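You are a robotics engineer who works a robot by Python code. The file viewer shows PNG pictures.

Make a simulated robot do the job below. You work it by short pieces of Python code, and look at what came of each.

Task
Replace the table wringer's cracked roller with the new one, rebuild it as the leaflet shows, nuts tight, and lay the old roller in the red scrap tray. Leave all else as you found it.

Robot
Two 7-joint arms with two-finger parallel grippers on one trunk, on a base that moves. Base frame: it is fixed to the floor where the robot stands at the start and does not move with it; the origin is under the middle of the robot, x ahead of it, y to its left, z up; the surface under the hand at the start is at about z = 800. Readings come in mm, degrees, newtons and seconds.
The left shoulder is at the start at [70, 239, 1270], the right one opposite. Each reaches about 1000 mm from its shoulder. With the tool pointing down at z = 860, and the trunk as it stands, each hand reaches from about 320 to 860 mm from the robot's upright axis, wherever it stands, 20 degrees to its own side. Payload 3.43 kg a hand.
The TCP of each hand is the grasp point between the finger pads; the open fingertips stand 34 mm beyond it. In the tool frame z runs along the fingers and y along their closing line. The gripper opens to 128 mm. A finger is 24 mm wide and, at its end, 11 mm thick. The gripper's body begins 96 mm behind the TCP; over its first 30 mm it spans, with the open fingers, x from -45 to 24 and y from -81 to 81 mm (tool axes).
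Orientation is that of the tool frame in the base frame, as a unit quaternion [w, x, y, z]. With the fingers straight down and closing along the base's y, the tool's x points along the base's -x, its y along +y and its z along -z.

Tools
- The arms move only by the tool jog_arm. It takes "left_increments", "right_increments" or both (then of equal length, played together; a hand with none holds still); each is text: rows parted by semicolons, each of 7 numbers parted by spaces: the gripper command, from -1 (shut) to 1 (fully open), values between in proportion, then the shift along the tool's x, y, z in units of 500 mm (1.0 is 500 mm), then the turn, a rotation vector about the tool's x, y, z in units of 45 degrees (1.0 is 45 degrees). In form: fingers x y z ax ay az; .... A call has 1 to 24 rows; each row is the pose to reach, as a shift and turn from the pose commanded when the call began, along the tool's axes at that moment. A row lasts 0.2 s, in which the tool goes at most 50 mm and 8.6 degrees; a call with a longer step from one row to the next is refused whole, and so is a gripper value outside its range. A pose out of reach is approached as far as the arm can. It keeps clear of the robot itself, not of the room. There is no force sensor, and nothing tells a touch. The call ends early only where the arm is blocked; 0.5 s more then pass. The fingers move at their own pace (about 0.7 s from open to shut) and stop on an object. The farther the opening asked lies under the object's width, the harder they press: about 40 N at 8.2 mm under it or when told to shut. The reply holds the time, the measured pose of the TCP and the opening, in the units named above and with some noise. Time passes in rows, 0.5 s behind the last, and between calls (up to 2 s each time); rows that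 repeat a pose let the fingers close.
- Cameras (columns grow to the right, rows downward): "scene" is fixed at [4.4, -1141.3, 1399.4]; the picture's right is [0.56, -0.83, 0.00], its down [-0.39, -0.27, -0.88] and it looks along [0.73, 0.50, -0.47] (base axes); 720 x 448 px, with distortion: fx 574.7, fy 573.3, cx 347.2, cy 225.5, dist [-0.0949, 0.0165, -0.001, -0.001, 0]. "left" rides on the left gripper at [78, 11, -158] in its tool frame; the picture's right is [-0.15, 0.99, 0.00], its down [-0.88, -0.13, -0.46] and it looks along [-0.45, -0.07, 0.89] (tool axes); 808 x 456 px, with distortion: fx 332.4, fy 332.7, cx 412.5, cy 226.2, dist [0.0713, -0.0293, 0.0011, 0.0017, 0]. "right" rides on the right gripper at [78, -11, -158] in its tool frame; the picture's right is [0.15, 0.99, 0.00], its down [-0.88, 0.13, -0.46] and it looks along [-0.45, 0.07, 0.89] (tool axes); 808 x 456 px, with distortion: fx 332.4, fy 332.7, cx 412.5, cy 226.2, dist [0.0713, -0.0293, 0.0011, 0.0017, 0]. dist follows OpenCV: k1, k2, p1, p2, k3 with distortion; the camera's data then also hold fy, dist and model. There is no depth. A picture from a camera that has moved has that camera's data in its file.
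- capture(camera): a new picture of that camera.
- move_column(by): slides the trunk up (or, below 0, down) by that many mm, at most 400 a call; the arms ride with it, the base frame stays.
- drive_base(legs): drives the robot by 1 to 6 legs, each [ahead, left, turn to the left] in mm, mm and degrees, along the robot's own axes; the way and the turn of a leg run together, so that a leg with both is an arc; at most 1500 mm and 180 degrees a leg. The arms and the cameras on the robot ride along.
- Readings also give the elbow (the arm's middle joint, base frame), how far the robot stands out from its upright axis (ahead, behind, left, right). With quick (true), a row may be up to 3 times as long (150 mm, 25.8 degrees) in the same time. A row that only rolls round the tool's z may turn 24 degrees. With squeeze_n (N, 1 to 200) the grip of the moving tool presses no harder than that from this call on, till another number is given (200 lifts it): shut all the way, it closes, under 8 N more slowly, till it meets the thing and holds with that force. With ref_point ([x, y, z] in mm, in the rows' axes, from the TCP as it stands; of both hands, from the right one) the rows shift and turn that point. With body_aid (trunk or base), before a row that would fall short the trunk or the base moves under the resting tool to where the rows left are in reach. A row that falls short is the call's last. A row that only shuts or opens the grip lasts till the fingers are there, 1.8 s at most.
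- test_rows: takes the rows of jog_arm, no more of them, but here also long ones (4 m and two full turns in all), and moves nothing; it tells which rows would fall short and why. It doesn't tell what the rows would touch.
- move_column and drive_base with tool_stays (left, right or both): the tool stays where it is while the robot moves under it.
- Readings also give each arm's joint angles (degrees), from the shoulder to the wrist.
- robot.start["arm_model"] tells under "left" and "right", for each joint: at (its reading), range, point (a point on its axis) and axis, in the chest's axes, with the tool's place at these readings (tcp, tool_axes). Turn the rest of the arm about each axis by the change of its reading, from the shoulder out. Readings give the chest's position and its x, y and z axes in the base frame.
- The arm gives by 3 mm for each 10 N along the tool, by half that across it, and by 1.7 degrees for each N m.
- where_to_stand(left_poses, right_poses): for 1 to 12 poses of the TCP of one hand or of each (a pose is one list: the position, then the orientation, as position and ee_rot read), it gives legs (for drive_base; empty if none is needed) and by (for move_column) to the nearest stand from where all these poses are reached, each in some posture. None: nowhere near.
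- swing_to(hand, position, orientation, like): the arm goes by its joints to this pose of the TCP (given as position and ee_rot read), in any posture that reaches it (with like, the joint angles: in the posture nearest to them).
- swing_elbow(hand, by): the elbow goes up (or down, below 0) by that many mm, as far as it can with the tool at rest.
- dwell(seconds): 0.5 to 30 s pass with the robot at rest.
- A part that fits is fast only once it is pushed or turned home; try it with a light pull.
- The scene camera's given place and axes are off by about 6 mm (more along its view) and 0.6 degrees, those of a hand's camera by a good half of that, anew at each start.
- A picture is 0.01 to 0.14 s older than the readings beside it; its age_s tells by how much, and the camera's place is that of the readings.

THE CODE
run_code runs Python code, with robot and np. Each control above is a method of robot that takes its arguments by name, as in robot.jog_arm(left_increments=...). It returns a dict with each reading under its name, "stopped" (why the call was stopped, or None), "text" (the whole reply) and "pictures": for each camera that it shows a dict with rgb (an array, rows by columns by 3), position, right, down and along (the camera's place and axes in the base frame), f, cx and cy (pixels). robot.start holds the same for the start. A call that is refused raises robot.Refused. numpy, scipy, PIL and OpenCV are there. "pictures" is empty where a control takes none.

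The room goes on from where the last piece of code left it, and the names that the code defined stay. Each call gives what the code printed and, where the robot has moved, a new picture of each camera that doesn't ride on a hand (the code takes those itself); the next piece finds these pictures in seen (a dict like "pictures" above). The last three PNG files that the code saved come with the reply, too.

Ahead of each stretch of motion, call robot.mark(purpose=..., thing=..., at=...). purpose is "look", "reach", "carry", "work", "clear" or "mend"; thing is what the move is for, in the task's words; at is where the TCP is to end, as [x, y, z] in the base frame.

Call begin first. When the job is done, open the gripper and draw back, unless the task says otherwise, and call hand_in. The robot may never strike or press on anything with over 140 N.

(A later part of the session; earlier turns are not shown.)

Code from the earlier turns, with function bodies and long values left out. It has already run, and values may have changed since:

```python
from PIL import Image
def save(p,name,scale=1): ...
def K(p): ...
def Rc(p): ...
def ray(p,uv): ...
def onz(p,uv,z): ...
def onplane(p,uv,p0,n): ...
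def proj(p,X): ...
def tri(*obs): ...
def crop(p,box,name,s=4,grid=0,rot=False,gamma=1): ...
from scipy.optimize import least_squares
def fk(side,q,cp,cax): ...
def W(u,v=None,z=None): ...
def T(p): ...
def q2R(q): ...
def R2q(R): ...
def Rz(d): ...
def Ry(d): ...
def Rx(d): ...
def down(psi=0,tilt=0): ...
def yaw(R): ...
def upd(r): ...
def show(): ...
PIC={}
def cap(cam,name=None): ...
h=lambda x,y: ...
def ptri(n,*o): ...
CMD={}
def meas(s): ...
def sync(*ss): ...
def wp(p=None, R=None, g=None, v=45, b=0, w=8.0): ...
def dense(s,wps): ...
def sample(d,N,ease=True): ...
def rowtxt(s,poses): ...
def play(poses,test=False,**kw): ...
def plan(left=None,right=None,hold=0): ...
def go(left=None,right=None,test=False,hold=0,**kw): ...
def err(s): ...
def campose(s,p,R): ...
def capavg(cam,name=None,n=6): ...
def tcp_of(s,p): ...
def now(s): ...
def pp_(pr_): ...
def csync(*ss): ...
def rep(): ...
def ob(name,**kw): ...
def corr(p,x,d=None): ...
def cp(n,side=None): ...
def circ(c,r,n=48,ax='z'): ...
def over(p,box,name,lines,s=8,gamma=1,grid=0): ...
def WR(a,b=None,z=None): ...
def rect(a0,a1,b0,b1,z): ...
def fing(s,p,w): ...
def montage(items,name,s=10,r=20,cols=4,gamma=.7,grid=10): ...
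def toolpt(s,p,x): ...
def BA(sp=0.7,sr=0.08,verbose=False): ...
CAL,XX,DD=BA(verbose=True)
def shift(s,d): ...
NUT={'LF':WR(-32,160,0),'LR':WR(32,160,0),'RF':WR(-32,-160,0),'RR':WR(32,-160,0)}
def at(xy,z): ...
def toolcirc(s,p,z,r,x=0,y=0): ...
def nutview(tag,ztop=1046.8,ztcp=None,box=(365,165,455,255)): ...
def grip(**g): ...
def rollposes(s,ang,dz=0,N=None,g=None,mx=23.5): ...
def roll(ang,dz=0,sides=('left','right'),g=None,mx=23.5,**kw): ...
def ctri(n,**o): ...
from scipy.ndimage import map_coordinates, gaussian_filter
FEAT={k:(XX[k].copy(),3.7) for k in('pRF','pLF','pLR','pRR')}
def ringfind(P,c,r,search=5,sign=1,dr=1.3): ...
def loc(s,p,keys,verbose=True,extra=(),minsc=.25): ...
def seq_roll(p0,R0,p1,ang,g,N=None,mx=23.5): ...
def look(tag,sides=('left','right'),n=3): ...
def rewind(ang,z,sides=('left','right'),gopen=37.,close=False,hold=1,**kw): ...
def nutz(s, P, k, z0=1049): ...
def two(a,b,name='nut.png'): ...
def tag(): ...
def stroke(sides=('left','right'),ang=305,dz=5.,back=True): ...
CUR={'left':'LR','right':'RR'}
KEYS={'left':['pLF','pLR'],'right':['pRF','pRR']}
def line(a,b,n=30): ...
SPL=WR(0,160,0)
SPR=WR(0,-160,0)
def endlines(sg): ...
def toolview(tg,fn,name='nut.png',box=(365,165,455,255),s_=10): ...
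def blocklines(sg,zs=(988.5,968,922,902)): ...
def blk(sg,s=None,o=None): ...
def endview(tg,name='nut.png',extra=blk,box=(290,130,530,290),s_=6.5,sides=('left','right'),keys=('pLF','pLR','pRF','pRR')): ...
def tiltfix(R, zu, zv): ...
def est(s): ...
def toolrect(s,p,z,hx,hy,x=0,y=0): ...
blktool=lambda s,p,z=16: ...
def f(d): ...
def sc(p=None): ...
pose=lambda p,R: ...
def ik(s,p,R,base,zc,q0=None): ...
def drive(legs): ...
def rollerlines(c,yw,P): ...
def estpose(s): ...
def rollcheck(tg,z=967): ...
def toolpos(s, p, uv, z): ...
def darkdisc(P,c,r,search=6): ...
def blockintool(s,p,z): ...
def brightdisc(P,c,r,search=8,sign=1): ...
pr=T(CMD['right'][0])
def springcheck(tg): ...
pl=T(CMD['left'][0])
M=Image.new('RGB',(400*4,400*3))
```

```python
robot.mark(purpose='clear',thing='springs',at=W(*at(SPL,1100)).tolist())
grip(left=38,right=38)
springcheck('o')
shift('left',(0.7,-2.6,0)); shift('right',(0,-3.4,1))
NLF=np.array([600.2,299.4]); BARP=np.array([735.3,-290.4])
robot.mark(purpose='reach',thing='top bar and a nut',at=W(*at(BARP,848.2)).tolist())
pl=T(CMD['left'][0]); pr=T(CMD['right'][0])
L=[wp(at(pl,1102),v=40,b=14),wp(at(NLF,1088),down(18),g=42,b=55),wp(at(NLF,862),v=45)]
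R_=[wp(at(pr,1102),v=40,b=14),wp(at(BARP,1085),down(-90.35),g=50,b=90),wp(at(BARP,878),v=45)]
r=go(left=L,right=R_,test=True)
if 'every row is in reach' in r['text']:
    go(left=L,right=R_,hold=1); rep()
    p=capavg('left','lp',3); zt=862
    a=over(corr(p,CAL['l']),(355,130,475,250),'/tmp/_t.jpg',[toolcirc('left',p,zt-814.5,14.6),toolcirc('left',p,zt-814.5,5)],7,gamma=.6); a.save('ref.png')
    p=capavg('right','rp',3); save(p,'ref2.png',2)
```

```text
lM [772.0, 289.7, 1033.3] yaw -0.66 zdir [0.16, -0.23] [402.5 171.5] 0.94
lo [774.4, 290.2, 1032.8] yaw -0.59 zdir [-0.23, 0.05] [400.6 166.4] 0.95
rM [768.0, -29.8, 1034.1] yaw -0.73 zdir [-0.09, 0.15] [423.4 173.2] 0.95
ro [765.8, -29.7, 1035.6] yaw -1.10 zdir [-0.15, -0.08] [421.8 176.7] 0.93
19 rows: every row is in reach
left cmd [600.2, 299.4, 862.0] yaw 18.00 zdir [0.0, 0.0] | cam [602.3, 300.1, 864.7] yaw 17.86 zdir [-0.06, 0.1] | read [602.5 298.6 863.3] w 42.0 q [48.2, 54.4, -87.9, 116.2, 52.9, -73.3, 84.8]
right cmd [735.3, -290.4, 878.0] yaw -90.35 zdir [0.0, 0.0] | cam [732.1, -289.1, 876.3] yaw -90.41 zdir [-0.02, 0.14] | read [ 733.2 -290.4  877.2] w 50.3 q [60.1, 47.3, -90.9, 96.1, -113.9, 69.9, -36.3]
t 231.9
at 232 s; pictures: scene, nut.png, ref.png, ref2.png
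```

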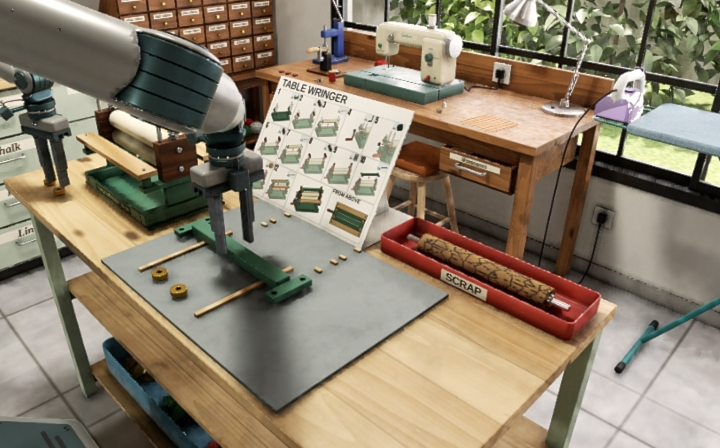

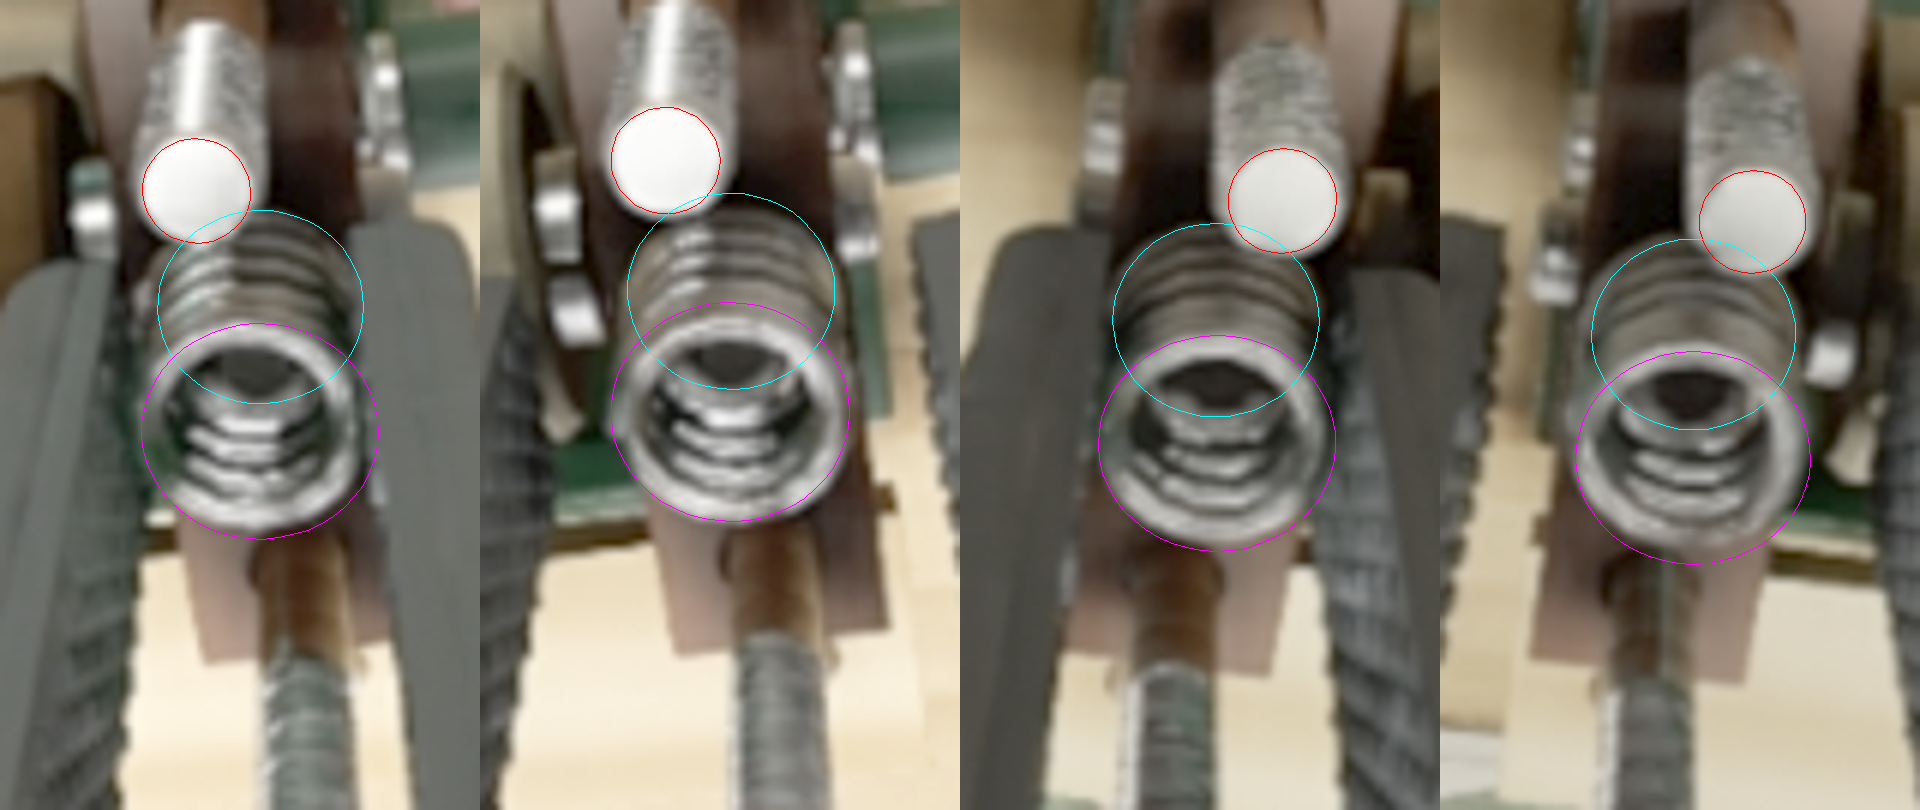

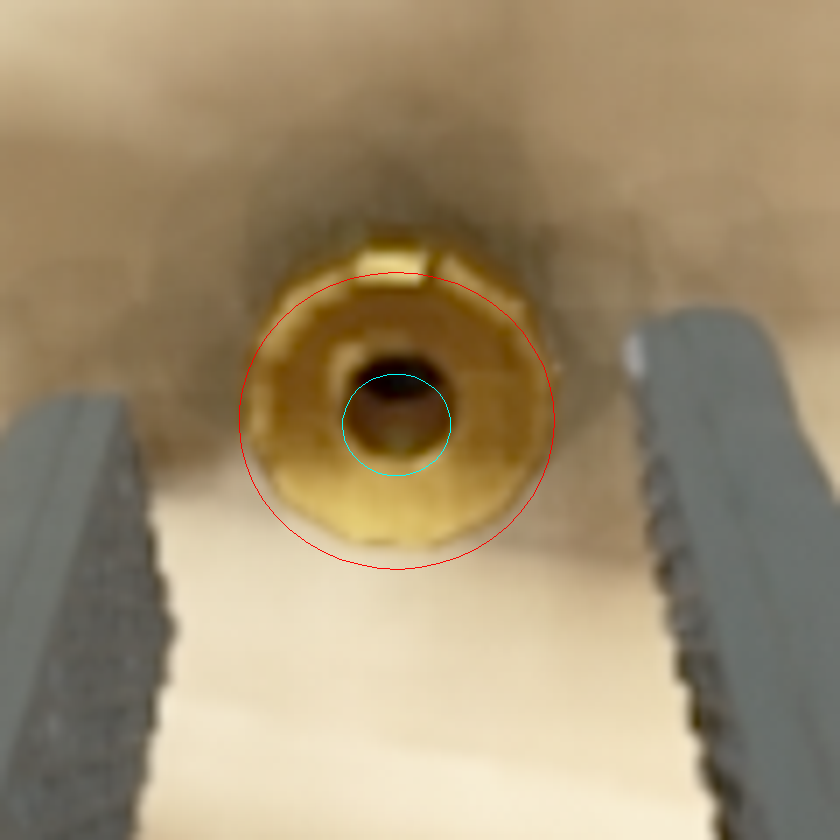

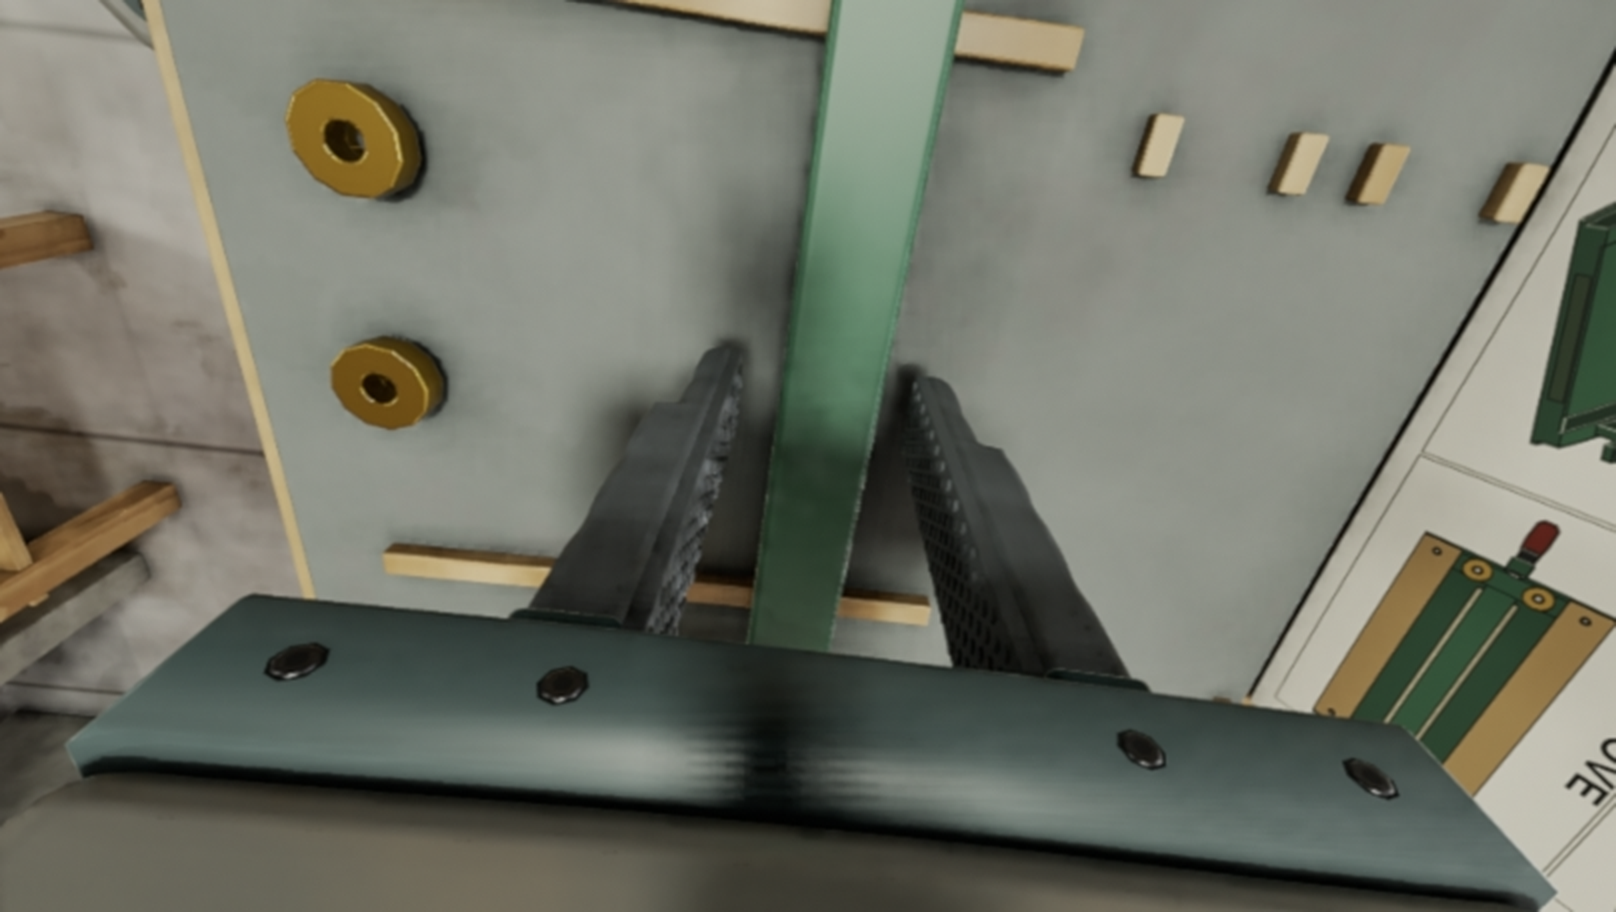

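```python
Z=np.array([0,0,1.])
def nutfit(P,c,r=14.3,search=8):
    # outline of a brass nut's top: yellow against the background
    rgb=P['rgb'].astype(float); g=np.log(rgb[...,0]+10)-np.log(rgb[...,2]+10)
    uv,s_=darkdisc(P,c,4.9,search); return uv,s_
for k in ['rJ','rp']:
    P=corr(PIC[k],CAL['r']); print(k,pp_(tcp_of('right',PIC[k])))
    ims=[]
    for c in [(592.5,-240,822),(590.7,-315.7,822)]:
        uv,s_=nutfit(P,np.array(c,float)); print('  ',np.round(uv,1),round(s_,2),T(onplane(P,uv,W(*c),Z)))
    # beam edges
    g=P['rgb'].astype(float); gr=g[...,1]-g[...,0]
    for row in (30,60,100,140,260,280):
        if k=='rJ' and row>150: continue
        x=np.arange(360,500); y=gr[row-2:row+3,360:500].mean(0); th=.5*(np.median(y[y>y.max()*.6])+np.median(np.r_[y[:8],y[-8:]])); i=np.where(y>th)[0]
        a=i[0]-(y[i[0]]-th)/(y[i[0]]-y[i[0]-1]); b=i[-1]+(y[i[-1]]-th)/(y[i[-1]]-y[i[-1]+1])
        A,B=[T(onplane(P,(360+e,row),W(0,0,837),Z)) for e in(a,b)]
        print('    row',row,A,B,'mid %.1f'%((A[0]+B[0])/2))
p=PIC['lp']; P=corr(p,CAL['l']); t,R=tcp_of('left',p)
uv=np.array([355+399/7-.5,130+405/7-.5])
for zt in (47.5,49,50.2): print(zt,toolpos('left',p,uv,zt))
```

```text
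rJ [735.9, -290.3, 848.3] yaw -90.68 zdir [0.09, 0.04]
   [128.3  72. ] 0.98 [ 592.8 -241.   822. ]
   [155.2 212.1] 0.97 [ 590.  -315.4  822. ]
    row 30 [ 721.3 -205.2  837. ] [ 752.9 -200.9  837. ] mid 737.1
    row 60 [ 721.2 -216.4  837. ] [ 752.7 -212.1  837. ] mid 736.9
    row 100 [ 720.9 -232.8  837. ] [ 752.6 -228.5  837. ] mid 736.8
    row 140 [ 721.3 -251.1  837. ] [ 752.1 -246.9  837. ] mid 736.7
rp [732.1, -289.1, 876.3] yaw -90.41 zdir [-0.02, 0.14]
   [171.   69.7] 0.94 [ 590.7 -240.   822. ]
   [189.3 193.7] 0.96 [ 588.8 -314.   822. ]
    row 30 [ 719.3 -202.   837. ] [ 751.2 -197.6  837. ] mid 735.3
    row 60 [ 719.2 -215.1  837. ] [ 751.  -210.7  837. ] mid 735.1
    row 100 [ 719.  -234.4  837. ] [ 751.  -229.9  837. ] mid 735.0
    row 140 [ 719.3 -255.8  837. ] [ 750.4 -251.4  837. ] mid 734.9
    row 260 [ 718.3 -338.1  837. ] [ 749.  -333.8  837. ] mid 733.7
    row 280 [ 718.1 -355.   837. ] [ 748.6 -350.6  837. ] mid 733.3
47.5 [ 2.   0.5 47.5]
49 [ 1.4  0.4 49. ]
50.2 [ 1.   0.4 50.2]
at 232 s; pictures: none, as the robot has not moved
```

```python
shift('left',(1.2,0,2.4)); shift('right',(-2.0,0,-1.0))
go(left=[wp(at(NLF,840),g=38,v=15)],right=[wp(at(BARP,848.2),down(-90.62),g=42,v=15)])
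p=capavg('left','lq',3)
a=over(corr(p,CAL['l']),(355,150,475,270),'/tmp/_t.jpg',[toolcirc('left',p,25.5,14.6),toolcirc('left',p,25.5,5)],7,gamma=.6)
grip(left=0,right=0); rep()
p=capavg('left','lr',3)
b=over(corr(p,CAL['l']),(355,150,475,270),'/tmp/_t.jpg',[toolcirc('left',p,25.5,14.6),toolcirc('left',p,25.5,5)],7,gamma=.6); two(a,b)
p=capavg('right','rr',3)
for k in ['rJ','rr']:
    P=corr(PIC[k],CAL['r']); print(k,pp_(tcp_of('right',PIC[k])))
    for c in [(592.5,-240,822),(590.7,-315.7,822)]:
        uv,s_=nutfit(P,np.array(c,float)); print('  ',np.round(uv,1),round(s_,2),T(onplane(P,uv,W(*c),Z)))
```

```text
left cmd [600.2, 299.4, 840.0] yaw 18.00 zdir [0.0, 0.0] | cam [598.6, 300.5, 839.6] yaw 17.74 zdir [-0.28, 0.04] | read [600.2 300.6 837.3] w 27.8 q [46.1, 53.4, -88.3, 113.2, 51.2, -71.0, 84.0]
right cmd [735.3, -290.4, 848.2] yaw -90.62 zdir [0.0, 0.0] | cam [735.6, -290.3, 846.7] yaw -91.01 zdir [-0.24, 0.04] | read [ 735.9 -290.   847.7] w 31.7 q [58.0, 45.5, -91.2, 91.8, -114.6, 67.4, -37.4]
t 233.5
rJ [735.9, -290.3, 848.3] yaw -90.68 zdir [0.09, 0.04]
   [128.3  72. ] 0.98 [ 592.8 -241.   822. ]
   [155.2 212.1] 0.97 [ 590.  -315.4  822. ]
rr [735.6, -290.3, 846.7] yaw -91.01 zdir [-0.24, 0.04]
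   [126.1  73.5] 0.99 [ 591.9 -240.9  822. ]
   [154.5 213.2] 0.97 [ 589.3 -314.9  822. ]
at 234 s; pictures: scene, nut.png
```

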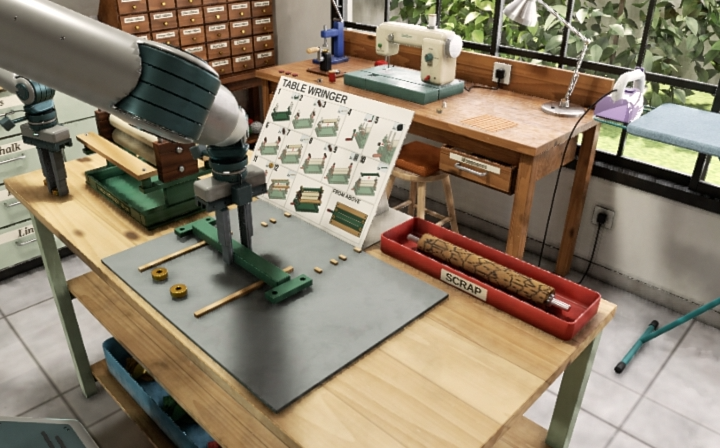

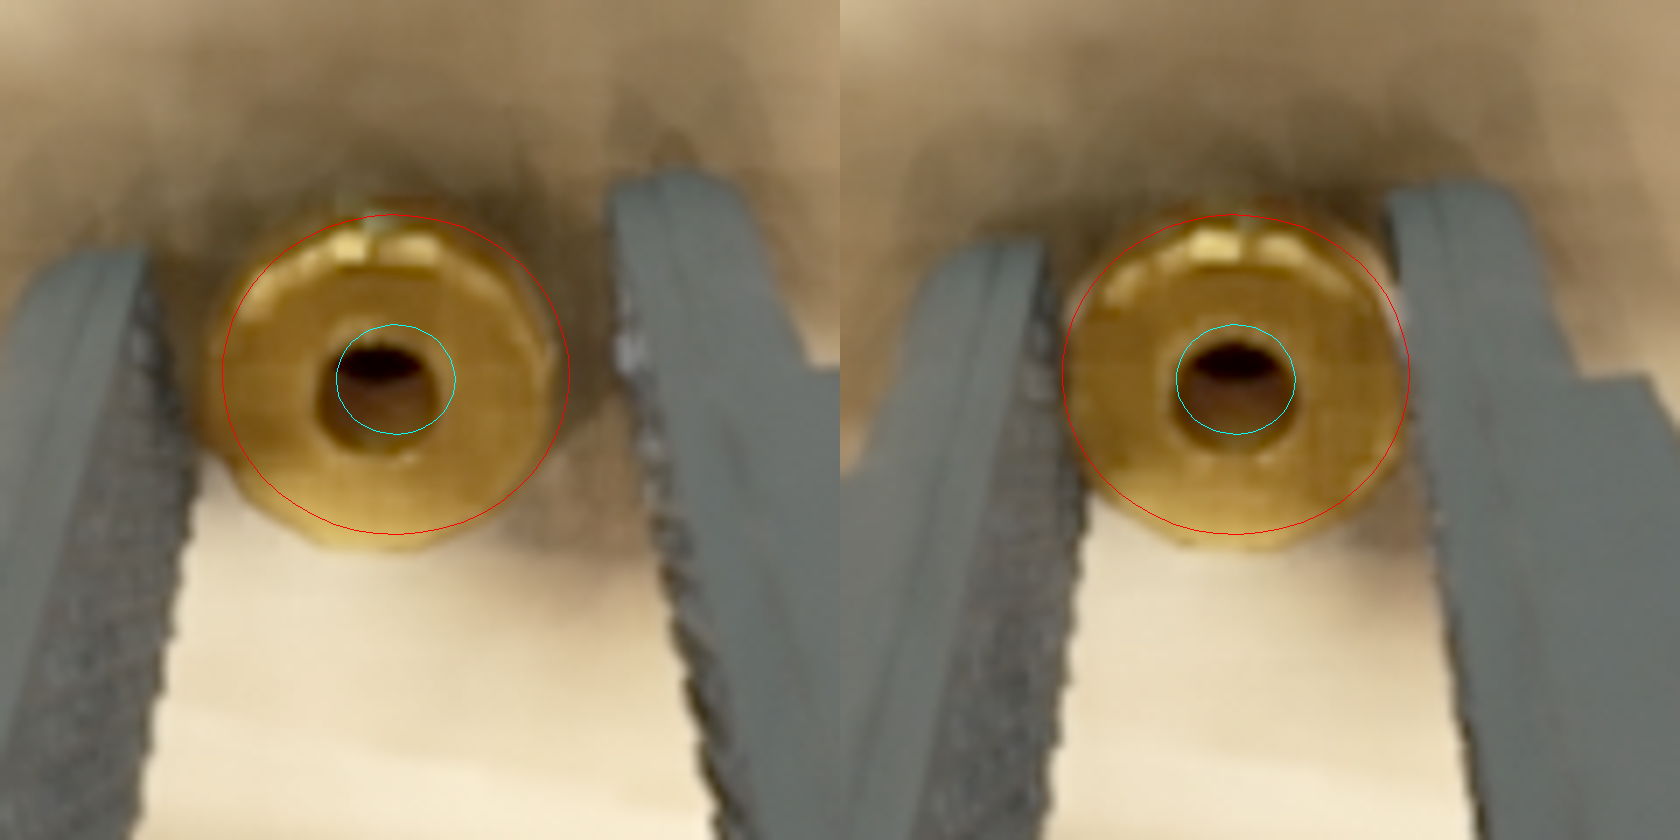

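```python
robot.mark(purpose='carry',thing='top bar',at=W(769.6,130.7,1052).tolist())
L=[wp(at(NLF,1112),b=70),wp((745,374,1112),down(8),v=35)]
R_=[wp(at(BARP,1102),v=40,b=45),wp((769.8,130.7,1102),down(-90.45),v=42,b=10),wp((769.8,130.7,1086),v=14)]
r=go(left=L,right=R_,test=True)
if 'every row is in reach' in r['text']:
    go(left=L,right=R_,hold=2); rep()
    capavg('left','ls',4); capavg('right','rs',4); PIC['ss']=capavg('scene')
    a=crop(PIC['lH'],(230,120,370,300),'/tmp/_t.jpg',5,gamma=.7); b=crop(PIC['ls'],(230,120,370,300),'/tmp/_t.jpg',5,gamma=.7); two(a,b)
    crop(PIC['ss'],(60,50,240,200),'ref.png',7)
    M=Image.new('RGB',(808*2,456)); M.paste(Image.fromarray(PIC['rH']['rgb']),(0,0)); M.paste(Image.fromarray(PIC['rs']['rgb']),(808,0)); M.save('ref2.png')
```

```text
18 rows: every row is in reach
left cmd [745.0, 374.0, 1112.0] yaw 8.00 zdir [0.0, 0.0] | cam [742.8, 375.2, 1111.2] yaw 8.09 zdir [0.04, 0.26] | read [ 744.6  374.1 1108.7] w 27.8 q [72.2, 58.2, -74.2, 107.7, 80.8, -93.4, 55.8]
right cmd [769.8, 130.7, 1086.0] yaw -90.45 zdir [0.0, 0.0] | cam [771.7, 130.7, 1087.0] yaw -90.72 zdir [-0.11, 0.11] | read [ 771.3  129.7 1086.7] w 31.7 q [79.1, 0.1, -86.4, 79.0, -101.5, 91.2, -10.7]
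t 238.7
at 239 s; pictures: scene, nut.png, ref.png, ref2.png
```

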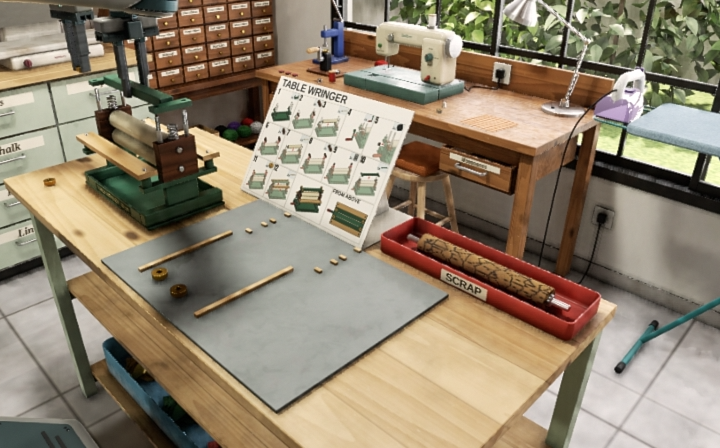

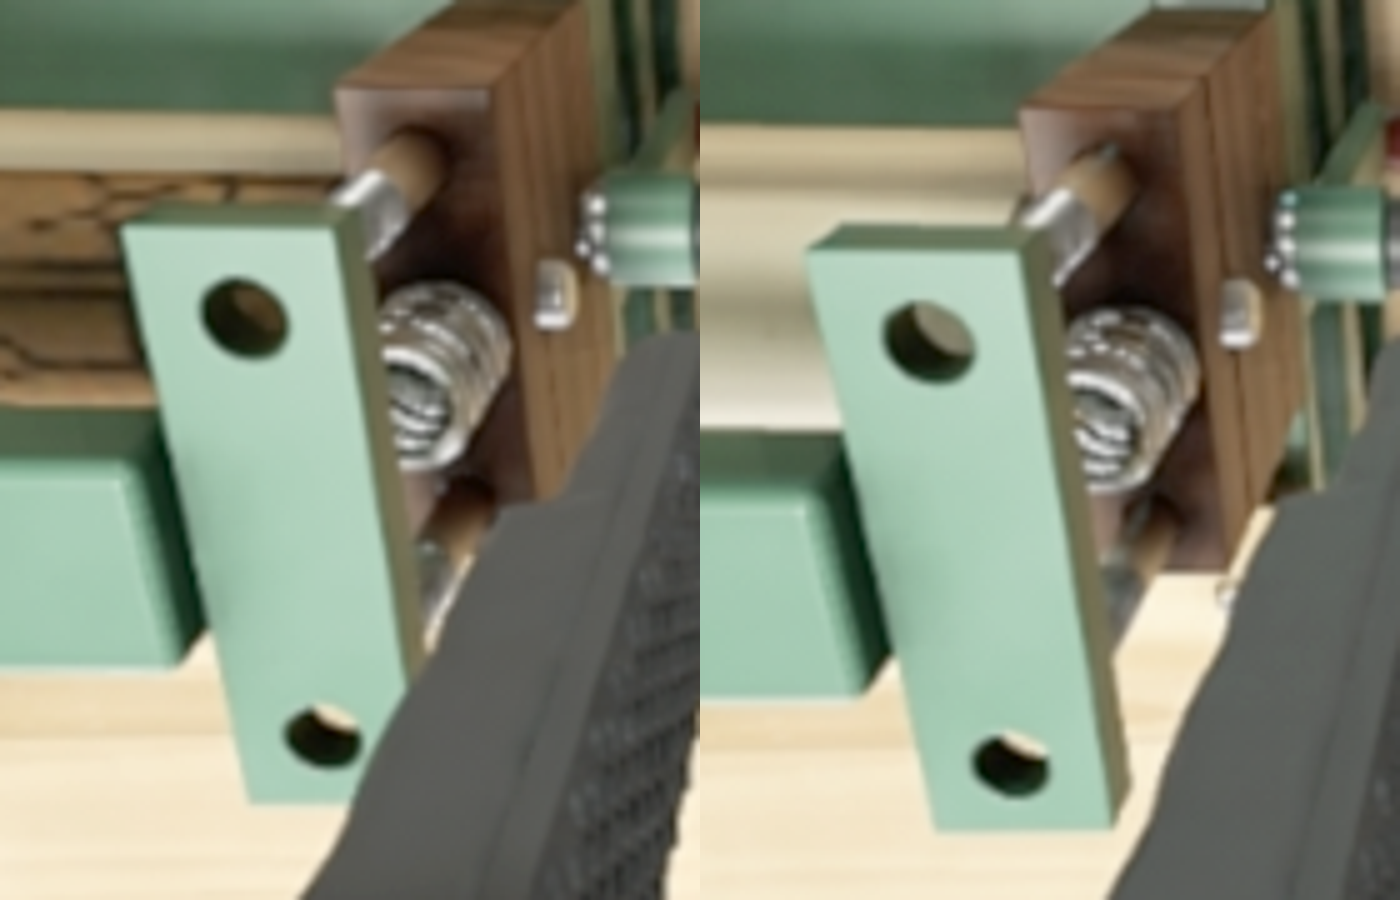

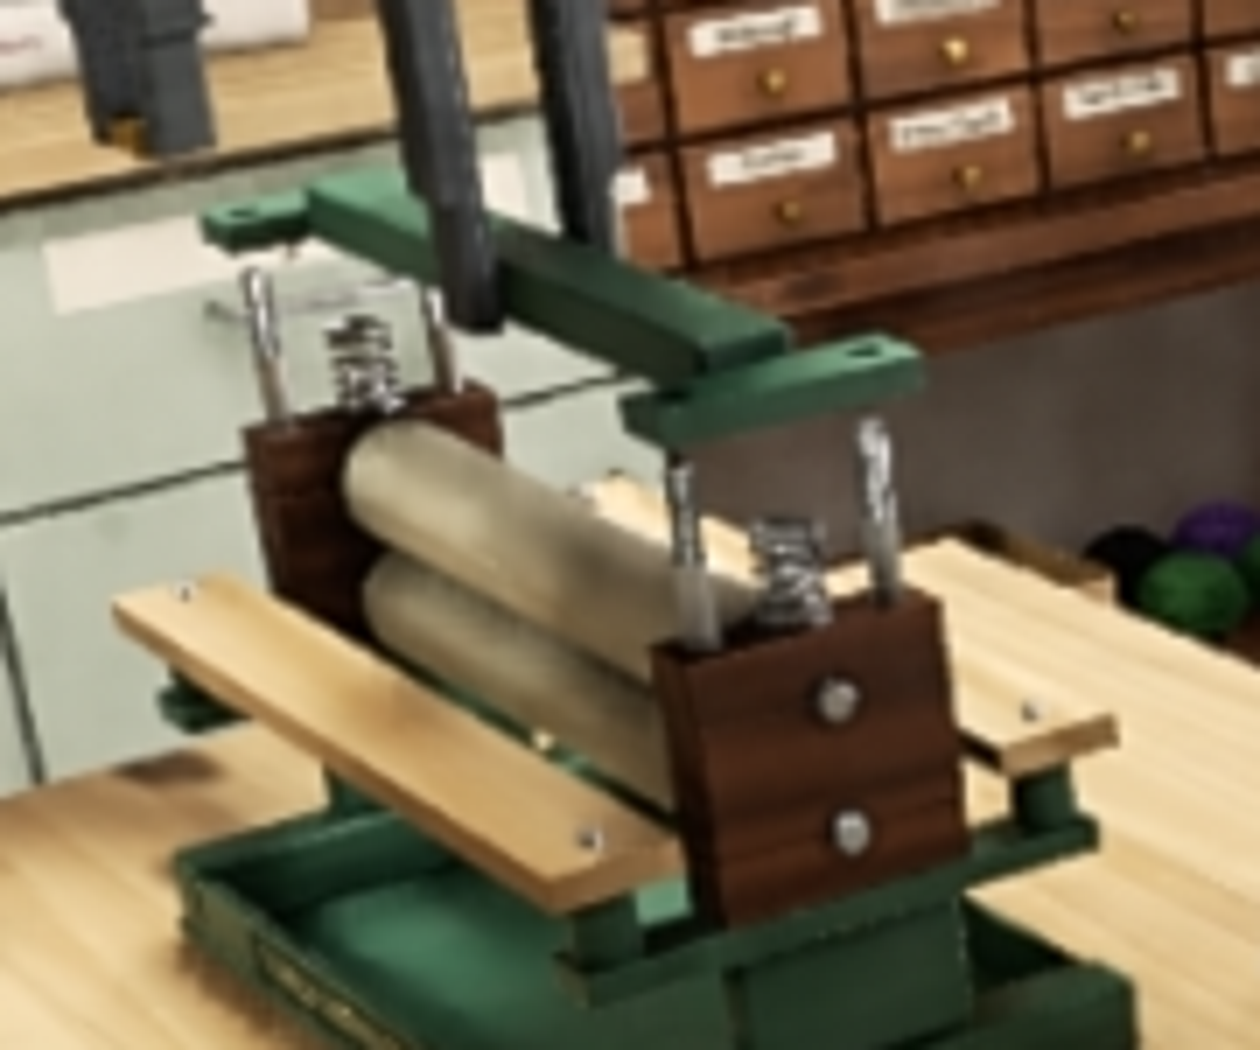

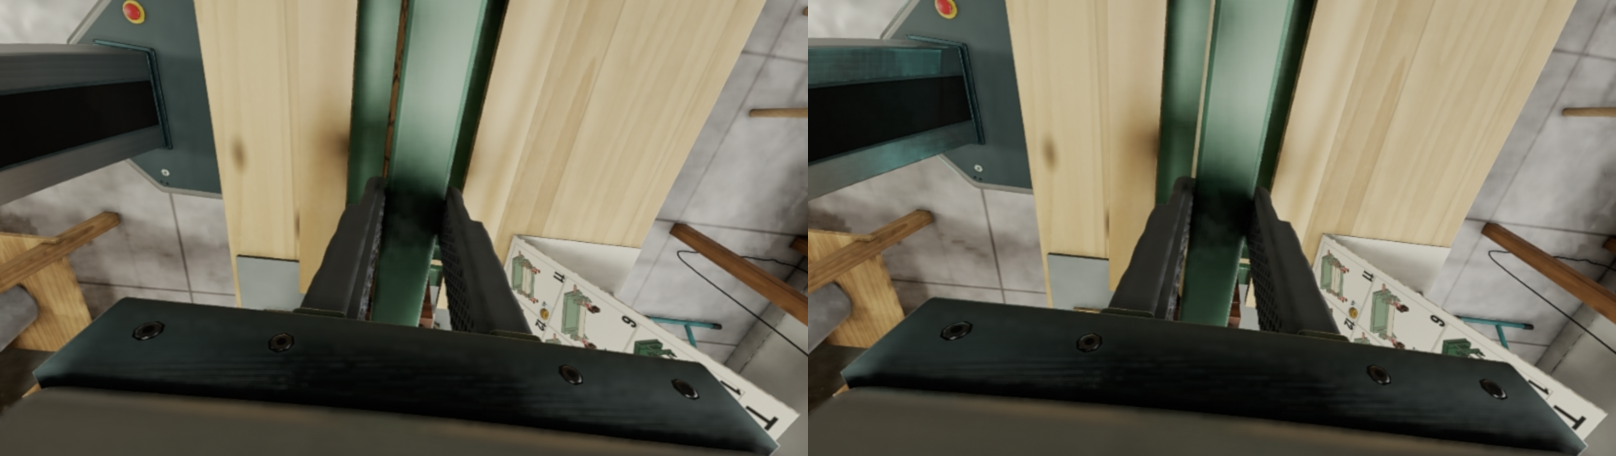

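```python
def edgefit(P,segs,x0,model,g=None,rng=2.5,it=4,prior=None):
    # segs: function x-> list of (points Nx3, outward points Nx3); edges found along the normals
    g=np.log(P['rgb'].astype(float).mean(2)+10) if g is None else g
    x=np.array(x0,float)
    for k in range(it):
        A,B,sg=model(x); a,b=proj(P,W(A)),proj(P,W(B)); n=(b-a); n/=np.linalg.norm(n,axis=1)[:,None]
        ts=np.arange(-rng,rng+.01,.1); q=a[:,None,:]+ts[None,:,None]*n[:,None,:]
        f=lambda q: map_coordinates(g,[q[...,1],q[...,0]],order=1,mode='nearest')
        d=(f(q+.7*n[:,None,:])-f(q-.7*n[:,None,:]))*sg[:,None]
        mx=d.max(1); w=np.clip(d-.6*mx[:,None],0,None); e=(w*ts).sum(1)/(w.sum(1)+1e-9); tg=a+e[:,None]*n; ok=mx>.04
        def res(y):
            r=((proj(P,W(model(y)[0]))-tg)*n).sum(1)[ok]/.3
            return r if prior is None else np.r_[r,(y-x0)/prior]
        r=least_squares(res,x,loss='soft_l1'); x=r.x; rng=max(1.5,rng*.7)
    return x,np.sqrt(np.mean(r.fun**2))*.3,ok.sum()
def platemodel(x,hr=5.75,hl=44,hw=12):
    a,b,z,yaw=x[:4]; c,s=np.cos(np.radians(yaw)),np.sin(np.radians(yaw))
    A=[];B=[];sg=[]
    for h in(-32,32):
        for t in np.radians(np.arange(0,360,15)):
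            d=np.array([np.cos(t),np.sin(t)])
            if h>0 and d@np.array([-.6,.8])>.2: continue
            A.append(np.array([h,0])+d*x[4]);B.append(np.array([h,0])+d*(x[4]+1));sg.append(1)
    for t in np.linspace(-40,40,17): A.append((t,x[6]));B.append((t,x[6]+1));sg.append(-1)
    for t in np.linspace(-10,10,7): A.append((-x[5],t));B.append((-x[5]-1,t));sg.append(-1)
    for t in np.linspace(-14,14,7): A.append((t,-x[6]));B.append((t,-x[6]-1));sg.append(-1)
    F=lambda Q:np.array([WR(a+c*q[0]-s*q[1],160+b+s*q[0]+c*q[1],z) for q in Q])
    return F(A),F(B),np.array(sg,float)
def blockmodel(x,sg_=1):
    # fixed marks of the wringer: front shelf's edges and end
    pass
ims=[]
for k,z in(('lH',1063),('ls',1066)):
    (t,R),Q=loc('left',PIC[k],['pLF'],minsc=.42)
    x,rms,n=edgefit(Q,None,[0,0,z,0,5.75,44,12],platemodel,rng=4,it=5,prior=np.array([5,5,5,2,1,2,1]))
    print(k,np.round(x,2),round(rms,2),n)
    ims.append(over(Q,(230,120,370,300),'/tmp/_t.jpg',[circ(WR(x[0]-32,160+x[1],x[2]),x[4]),circ(WR(x[0]+32,160+x[1],x[2]),x[4]),rect(x[0]-44,x[0]+44,148+x[1],172+x[1],x[2]),rect(-44,44,148,172,988.5),circ(WR(-32,160,988.5),5),circ(WR(32,160,988.5),5),circ(at(SPL,1020),11)],6,gamma=.7))
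two(*ims)
```

```text
left loc [745.9, 374.3, 1112.9] yaw 7.93 zdir [0.1, -0.21] d [ 1.  -0.4  0.2] [('pLF', np.float64(0.62), [-0.0, 0.0])]
lH [   0.9   -1.5 1065.8   -0.3    5.1   44.    13. ] 0.26 66
left loc [743.3, 374.8, 1111.3] yaw 8.09 zdir [0.05, 0.26] d [ 0.5 -0.4  0.1] [('pLF', np.float64(0.63), [-0.0, 0.0])]
ls [  -0.1   -1.  1068.4   -0.     5.2   43.9   13. ] 0.32 69
at 239 s; pictures: nut.png
```

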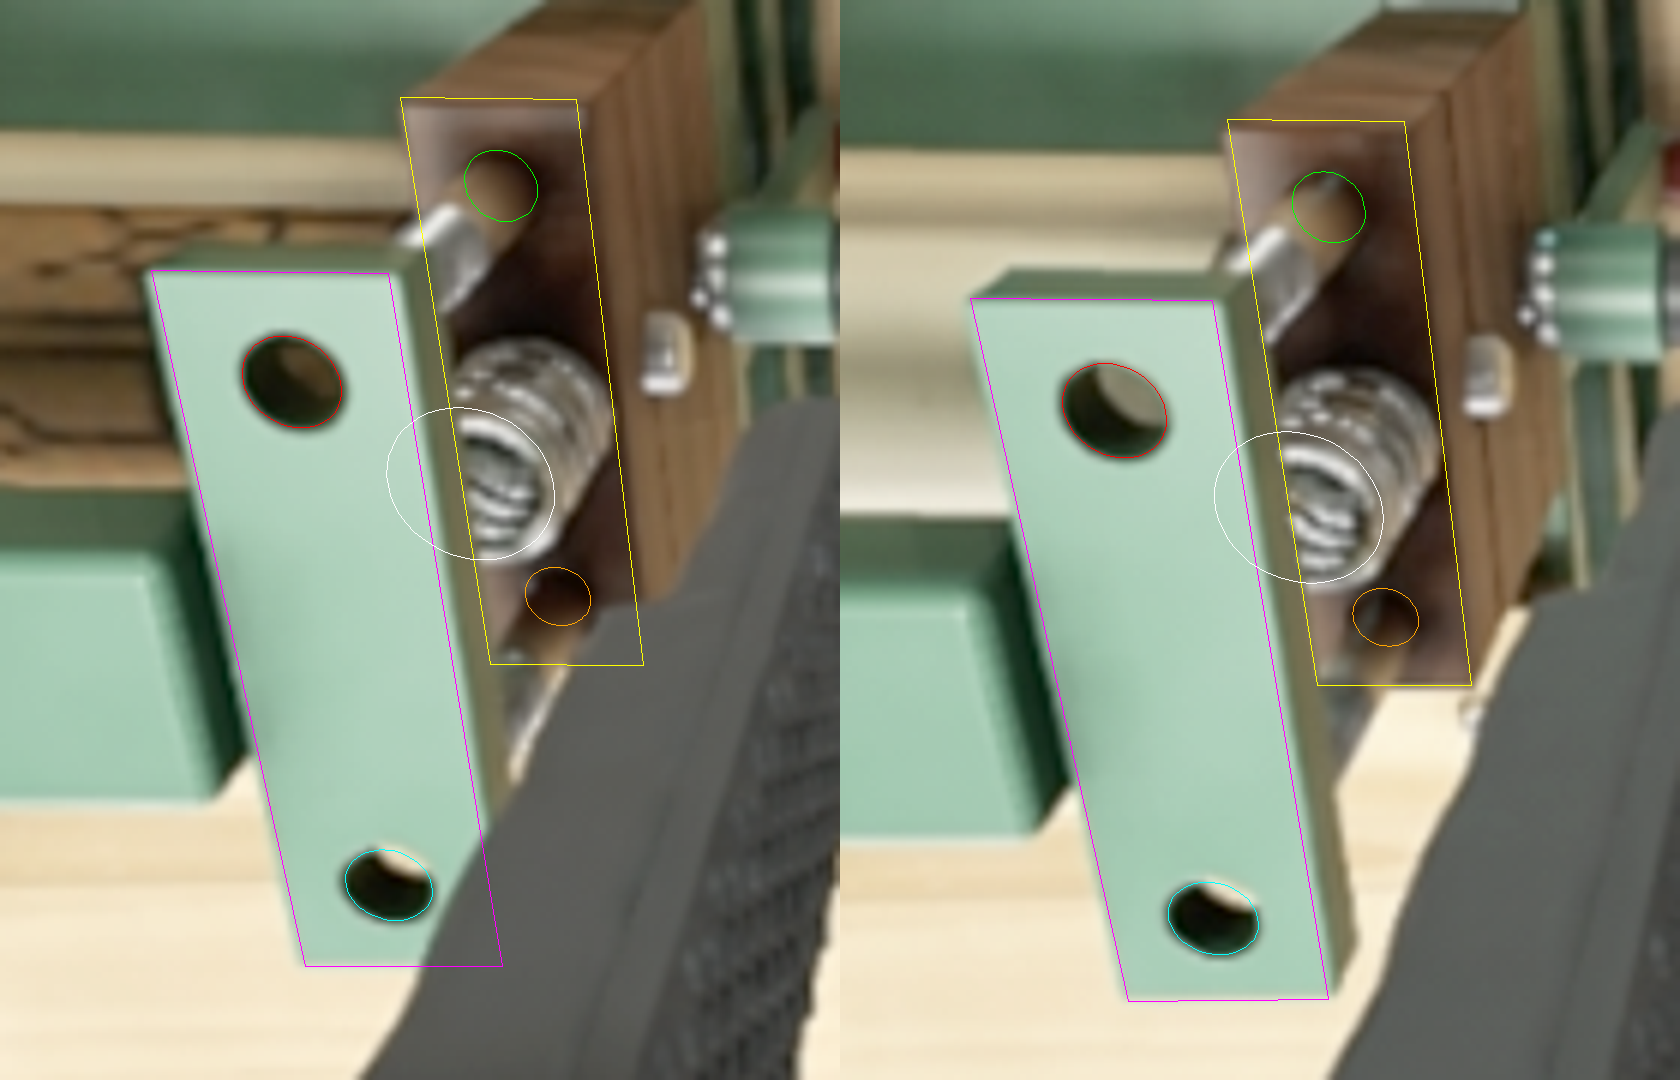

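```python
def platemodel2(x):
    A,B,sg=platemodel(np.r_[x[:4],5.2,44,13]); return A[-31:],B[-31:],sg[-31:]
ims=[]
for k,z in(('lE',1031),('lG',1031)):
    (t,R),Q=loc('left',PIC[k],['pLF'],minsc=.42)
    x,rms,n=edgefit(Q,None,[0,0,z,0],platemodel2,rng=3,it=5,prior=np.array([5,5,.01,2]))
    print(k,np.round(x,2),round(rms,2),n)
    for kk in('LF','LR'):
        c=at(NUT[kk],1045.5); uv,s_=brightdisc(Q,c,4,search=4); print('   stud',kk,T(onplane(Q,uv,W(c),Z))-c,s_)
    ims.append(over(Q,(250,130,350,270),'/tmp/_t.jpg',[circ(WR(x[0]-32,160+x[1],x[2]),5.5),circ(WR(x[0]+32,160+x[1],x[2]),5.5),rect(x[0]-44,x[0]+44,147+x[1],173+x[1],x[2]),rect(-44,44,148,172,988.5),circ(WR(-32,160,1045.5),4),circ(WR(32,160,1045.5),4)],7,gamma=.7))
two(*ims)
ims=[]
for k,z in(('s1',1031),('ss',1066)):
    Q=sc(PIC[k])
    ims.append(over(Q,(140,85,205,150),'/tmp/_t.jpg',[rect(-44,44,-173,-147,z),rect(-44,44,-173,-147,z-10),[WR(-32,-160,988),WR(-32,-160,1046)],[WR(32,-160,988),WR(32,-160,1046)],rect(-44,44,-172,-148,988.5)],14,gamma=.7))
two(*ims,name='ref.png')
```

```text
left loc [745.6, 374.4, 1112.9] yaw 7.95 zdir [0.11, -0.21] d [ 1.  -0.4  0.2] [('pLF', np.float64(0.64), [-0.0, 0.0])]
lE [   0.9   -1.2 1031.    -0.8] 0.33 28
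   stud LF [0.7 0.2 0. ] 0.6693111270617145
   stud LR [1.  0.3 0. ] 0.36391833074756796
left loc [745.3, 374.7, 1112.9] yaw 7.96 zdir [0.11, -0.22] d [ 0.8 -0.4  0.2] [('pLF', np.float64(0.6), [-0.0, 0.0])]
lG [   0.7   -1.3 1031.    -0.8] 0.28 28
   stud LF [0.6 0.3 0. ] 0.6841509931896592
   stud LR [0.7 0.2 0. ] 0.3761275853690463
at 239 s; pictures: nut.png, ref.png
```

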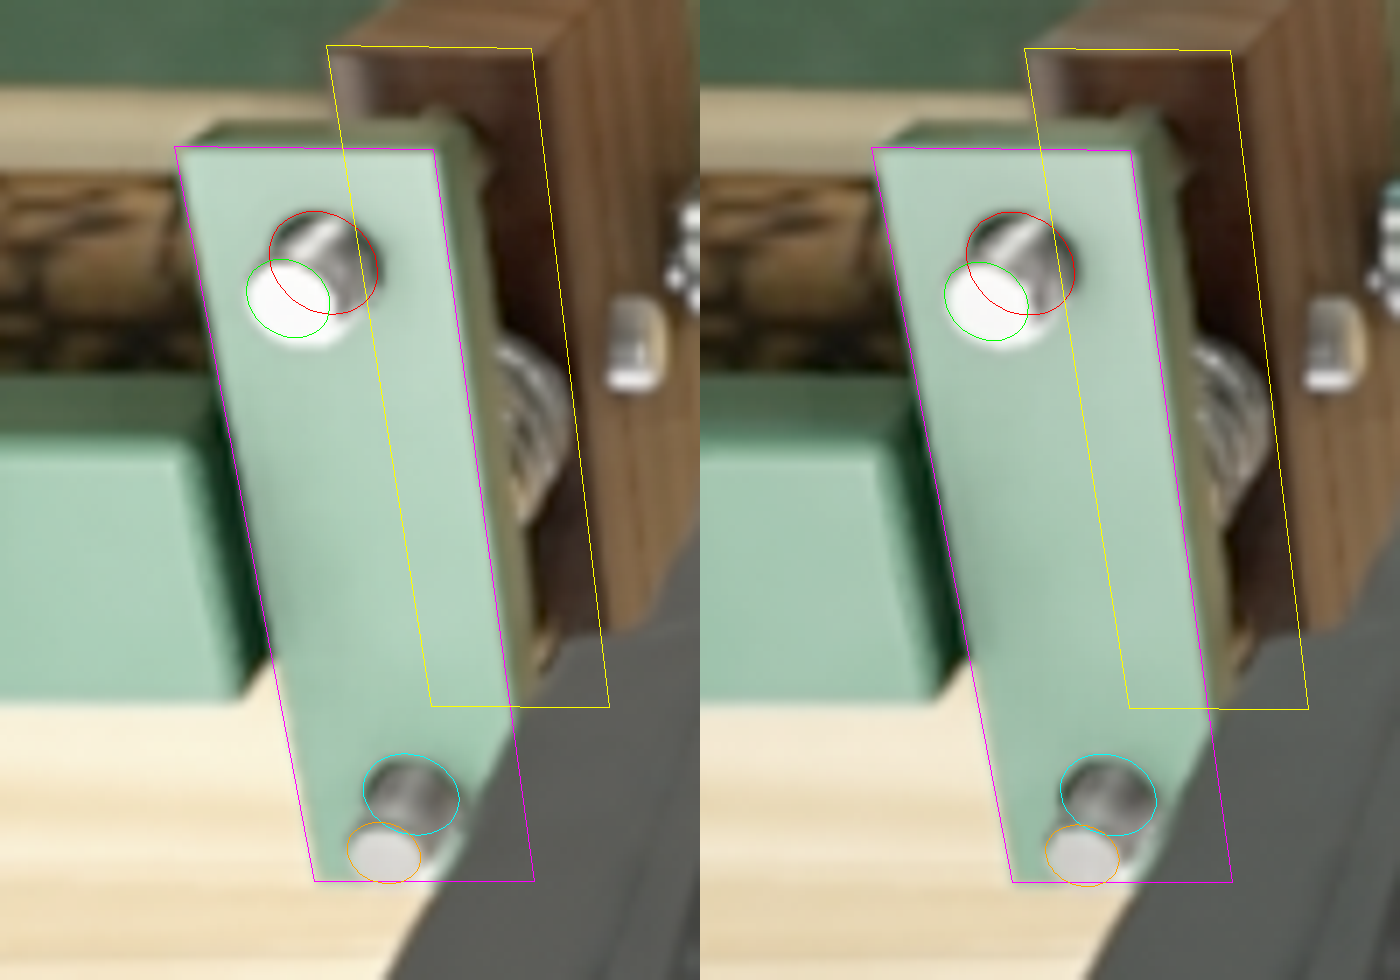

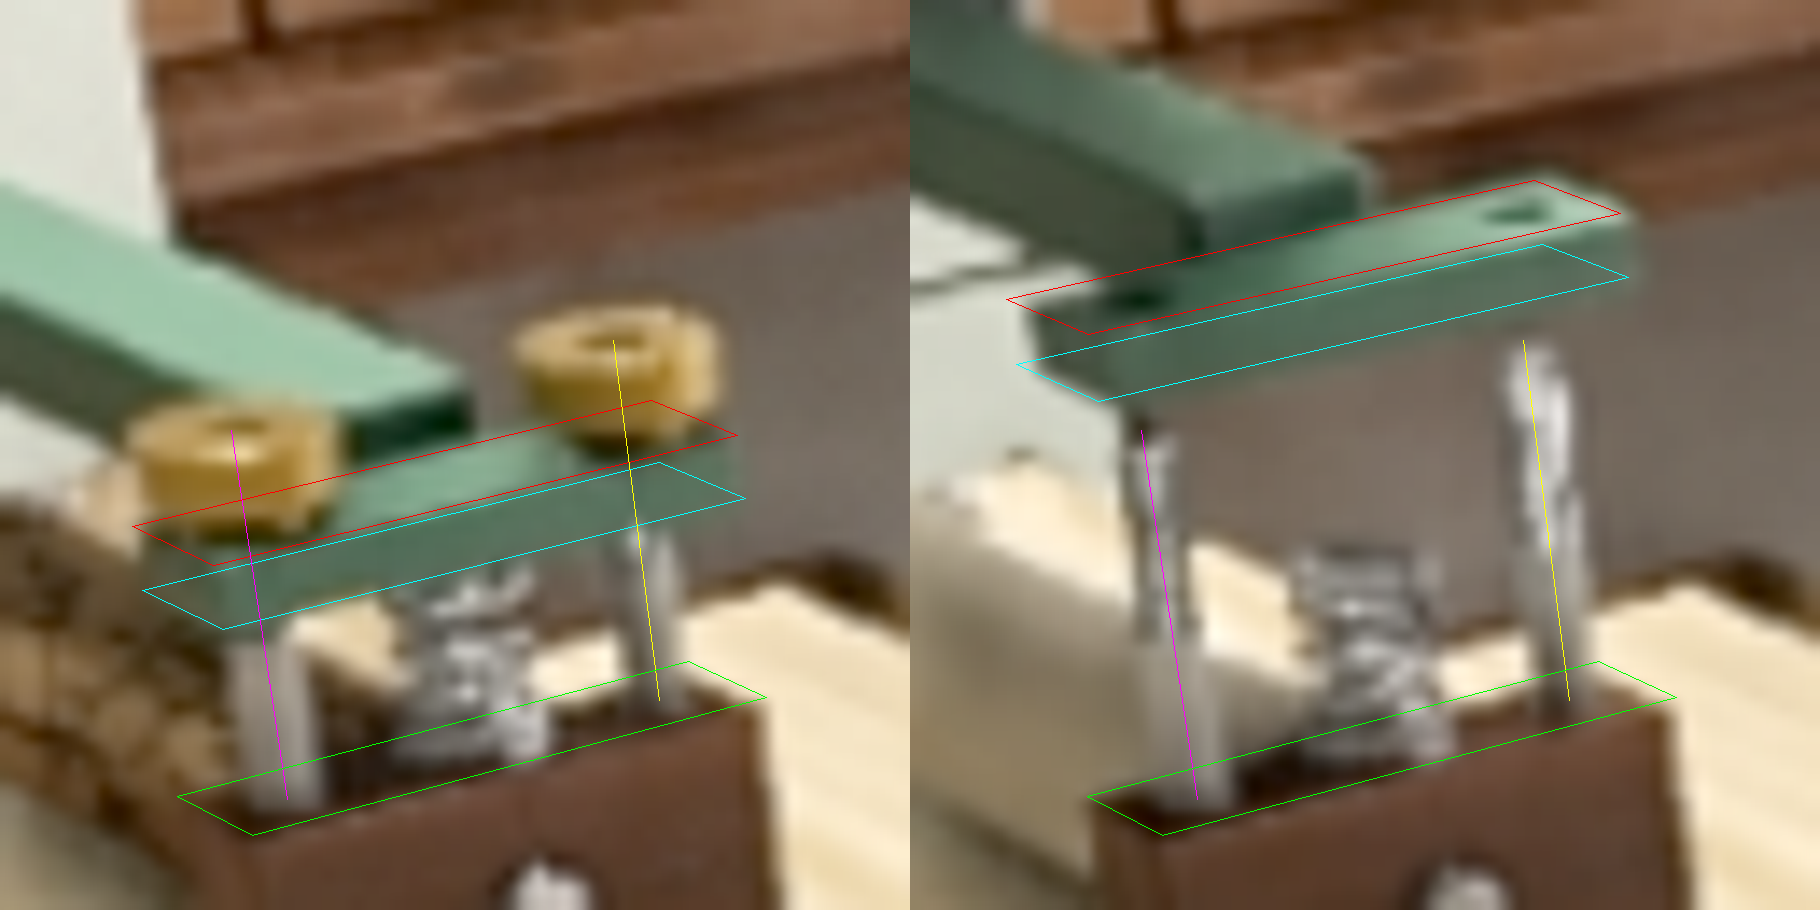

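```python
pr=T(CMD['right'][0])
go(right=[wp(pr+(-1.1,0.6,-6),down(-91.07),v=4)],hold=1); rep()
def barcheck(tg,z):
    capavg('left','l'+tg,4); capavg('right','r'+tg,3); PIC['s'+tg]=capavg('scene')
    (t,R),Q=loc('left',PIC['l'+tg],['pLF'],minsc=.42)
    x,rms,n=edgefit(Q,None,[0,0,z+2,0,5.75,44,12],platemodel,rng=4,it=5,prior=np.array([5,5,5,2,1,2,1])); print(np.round(x,2),round(rms,2),n)
    a=over(Q,(240,120,360,300),'/tmp/_t.jpg',[circ(WR(x[0]-32,160+x[1],x[2]),x[4]),circ(WR(x[0]+32,160+x[1],x[2]),x[4]),circ(WR(-31.3,160,1045.5),4),circ(WR(32.7,160,1045.5),4)],5,gamma=.7)
    Q=sc(PIC['s'+tg])
    b=over(Q,(140,85,205,150),'/tmp/_t.jpg',[rect(-44,44,-173,-147,z),rect(-44,44,-173,-147,z-10),[WR(-32,-160,988),WR(-32,-160,1046)],[WR(32,-160,988),WR(32,-160,1046)]],14,gamma=.7)
    two(a,b)
barcheck('t',1060)
Q=sc(PIC['st']); print([proj(Q,W(WR(a,-160+b,1060)))-proj(Q,W(WR(0,-160,1060))) for a,b in((1,0),(0,1))])
```

```text
left cmd [745.0, 374.0, 1112.0] yaw 8.00 zdir [0.0, 0.0] | cam [742.9, 375.3, 1111.2] yaw 8.08 zdir [0.04, 0.25] | read [ 744.7  374.2 1108.7] w 27.8 q [72.2, 58.2, -74.2, 107.7, 80.8, -93.4, 55.8]
right cmd [768.7, 131.3, 1080.0] yaw -91.07 zdir [0.0, 0.0] | cam [771.1, 131.1, 1082.0] yaw -91.19 zdir [-0.18, 0.02] | read [ 770.8  130.1 1080. ] w 31.7 q [78.7, 0.0, -86.7, 78.8, -101.8, 90.9, -10.3]
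t 239.5
left loc [743.4, 374.7, 1111.3] yaw 8.08 zdir [0.05, 0.24] d [ 0.5 -0.5  0.2] [('pLF', np.float64(0.62), [-0.0, 0.0])]
[   0.8   -0.9 1061.8   -0.5    5.2   43.9   13. ] 0.32 69
[array([ 0.4, -0.1]), array([-0.2, -0.1])]
at 239 s; pictures: scene, nut.png
```

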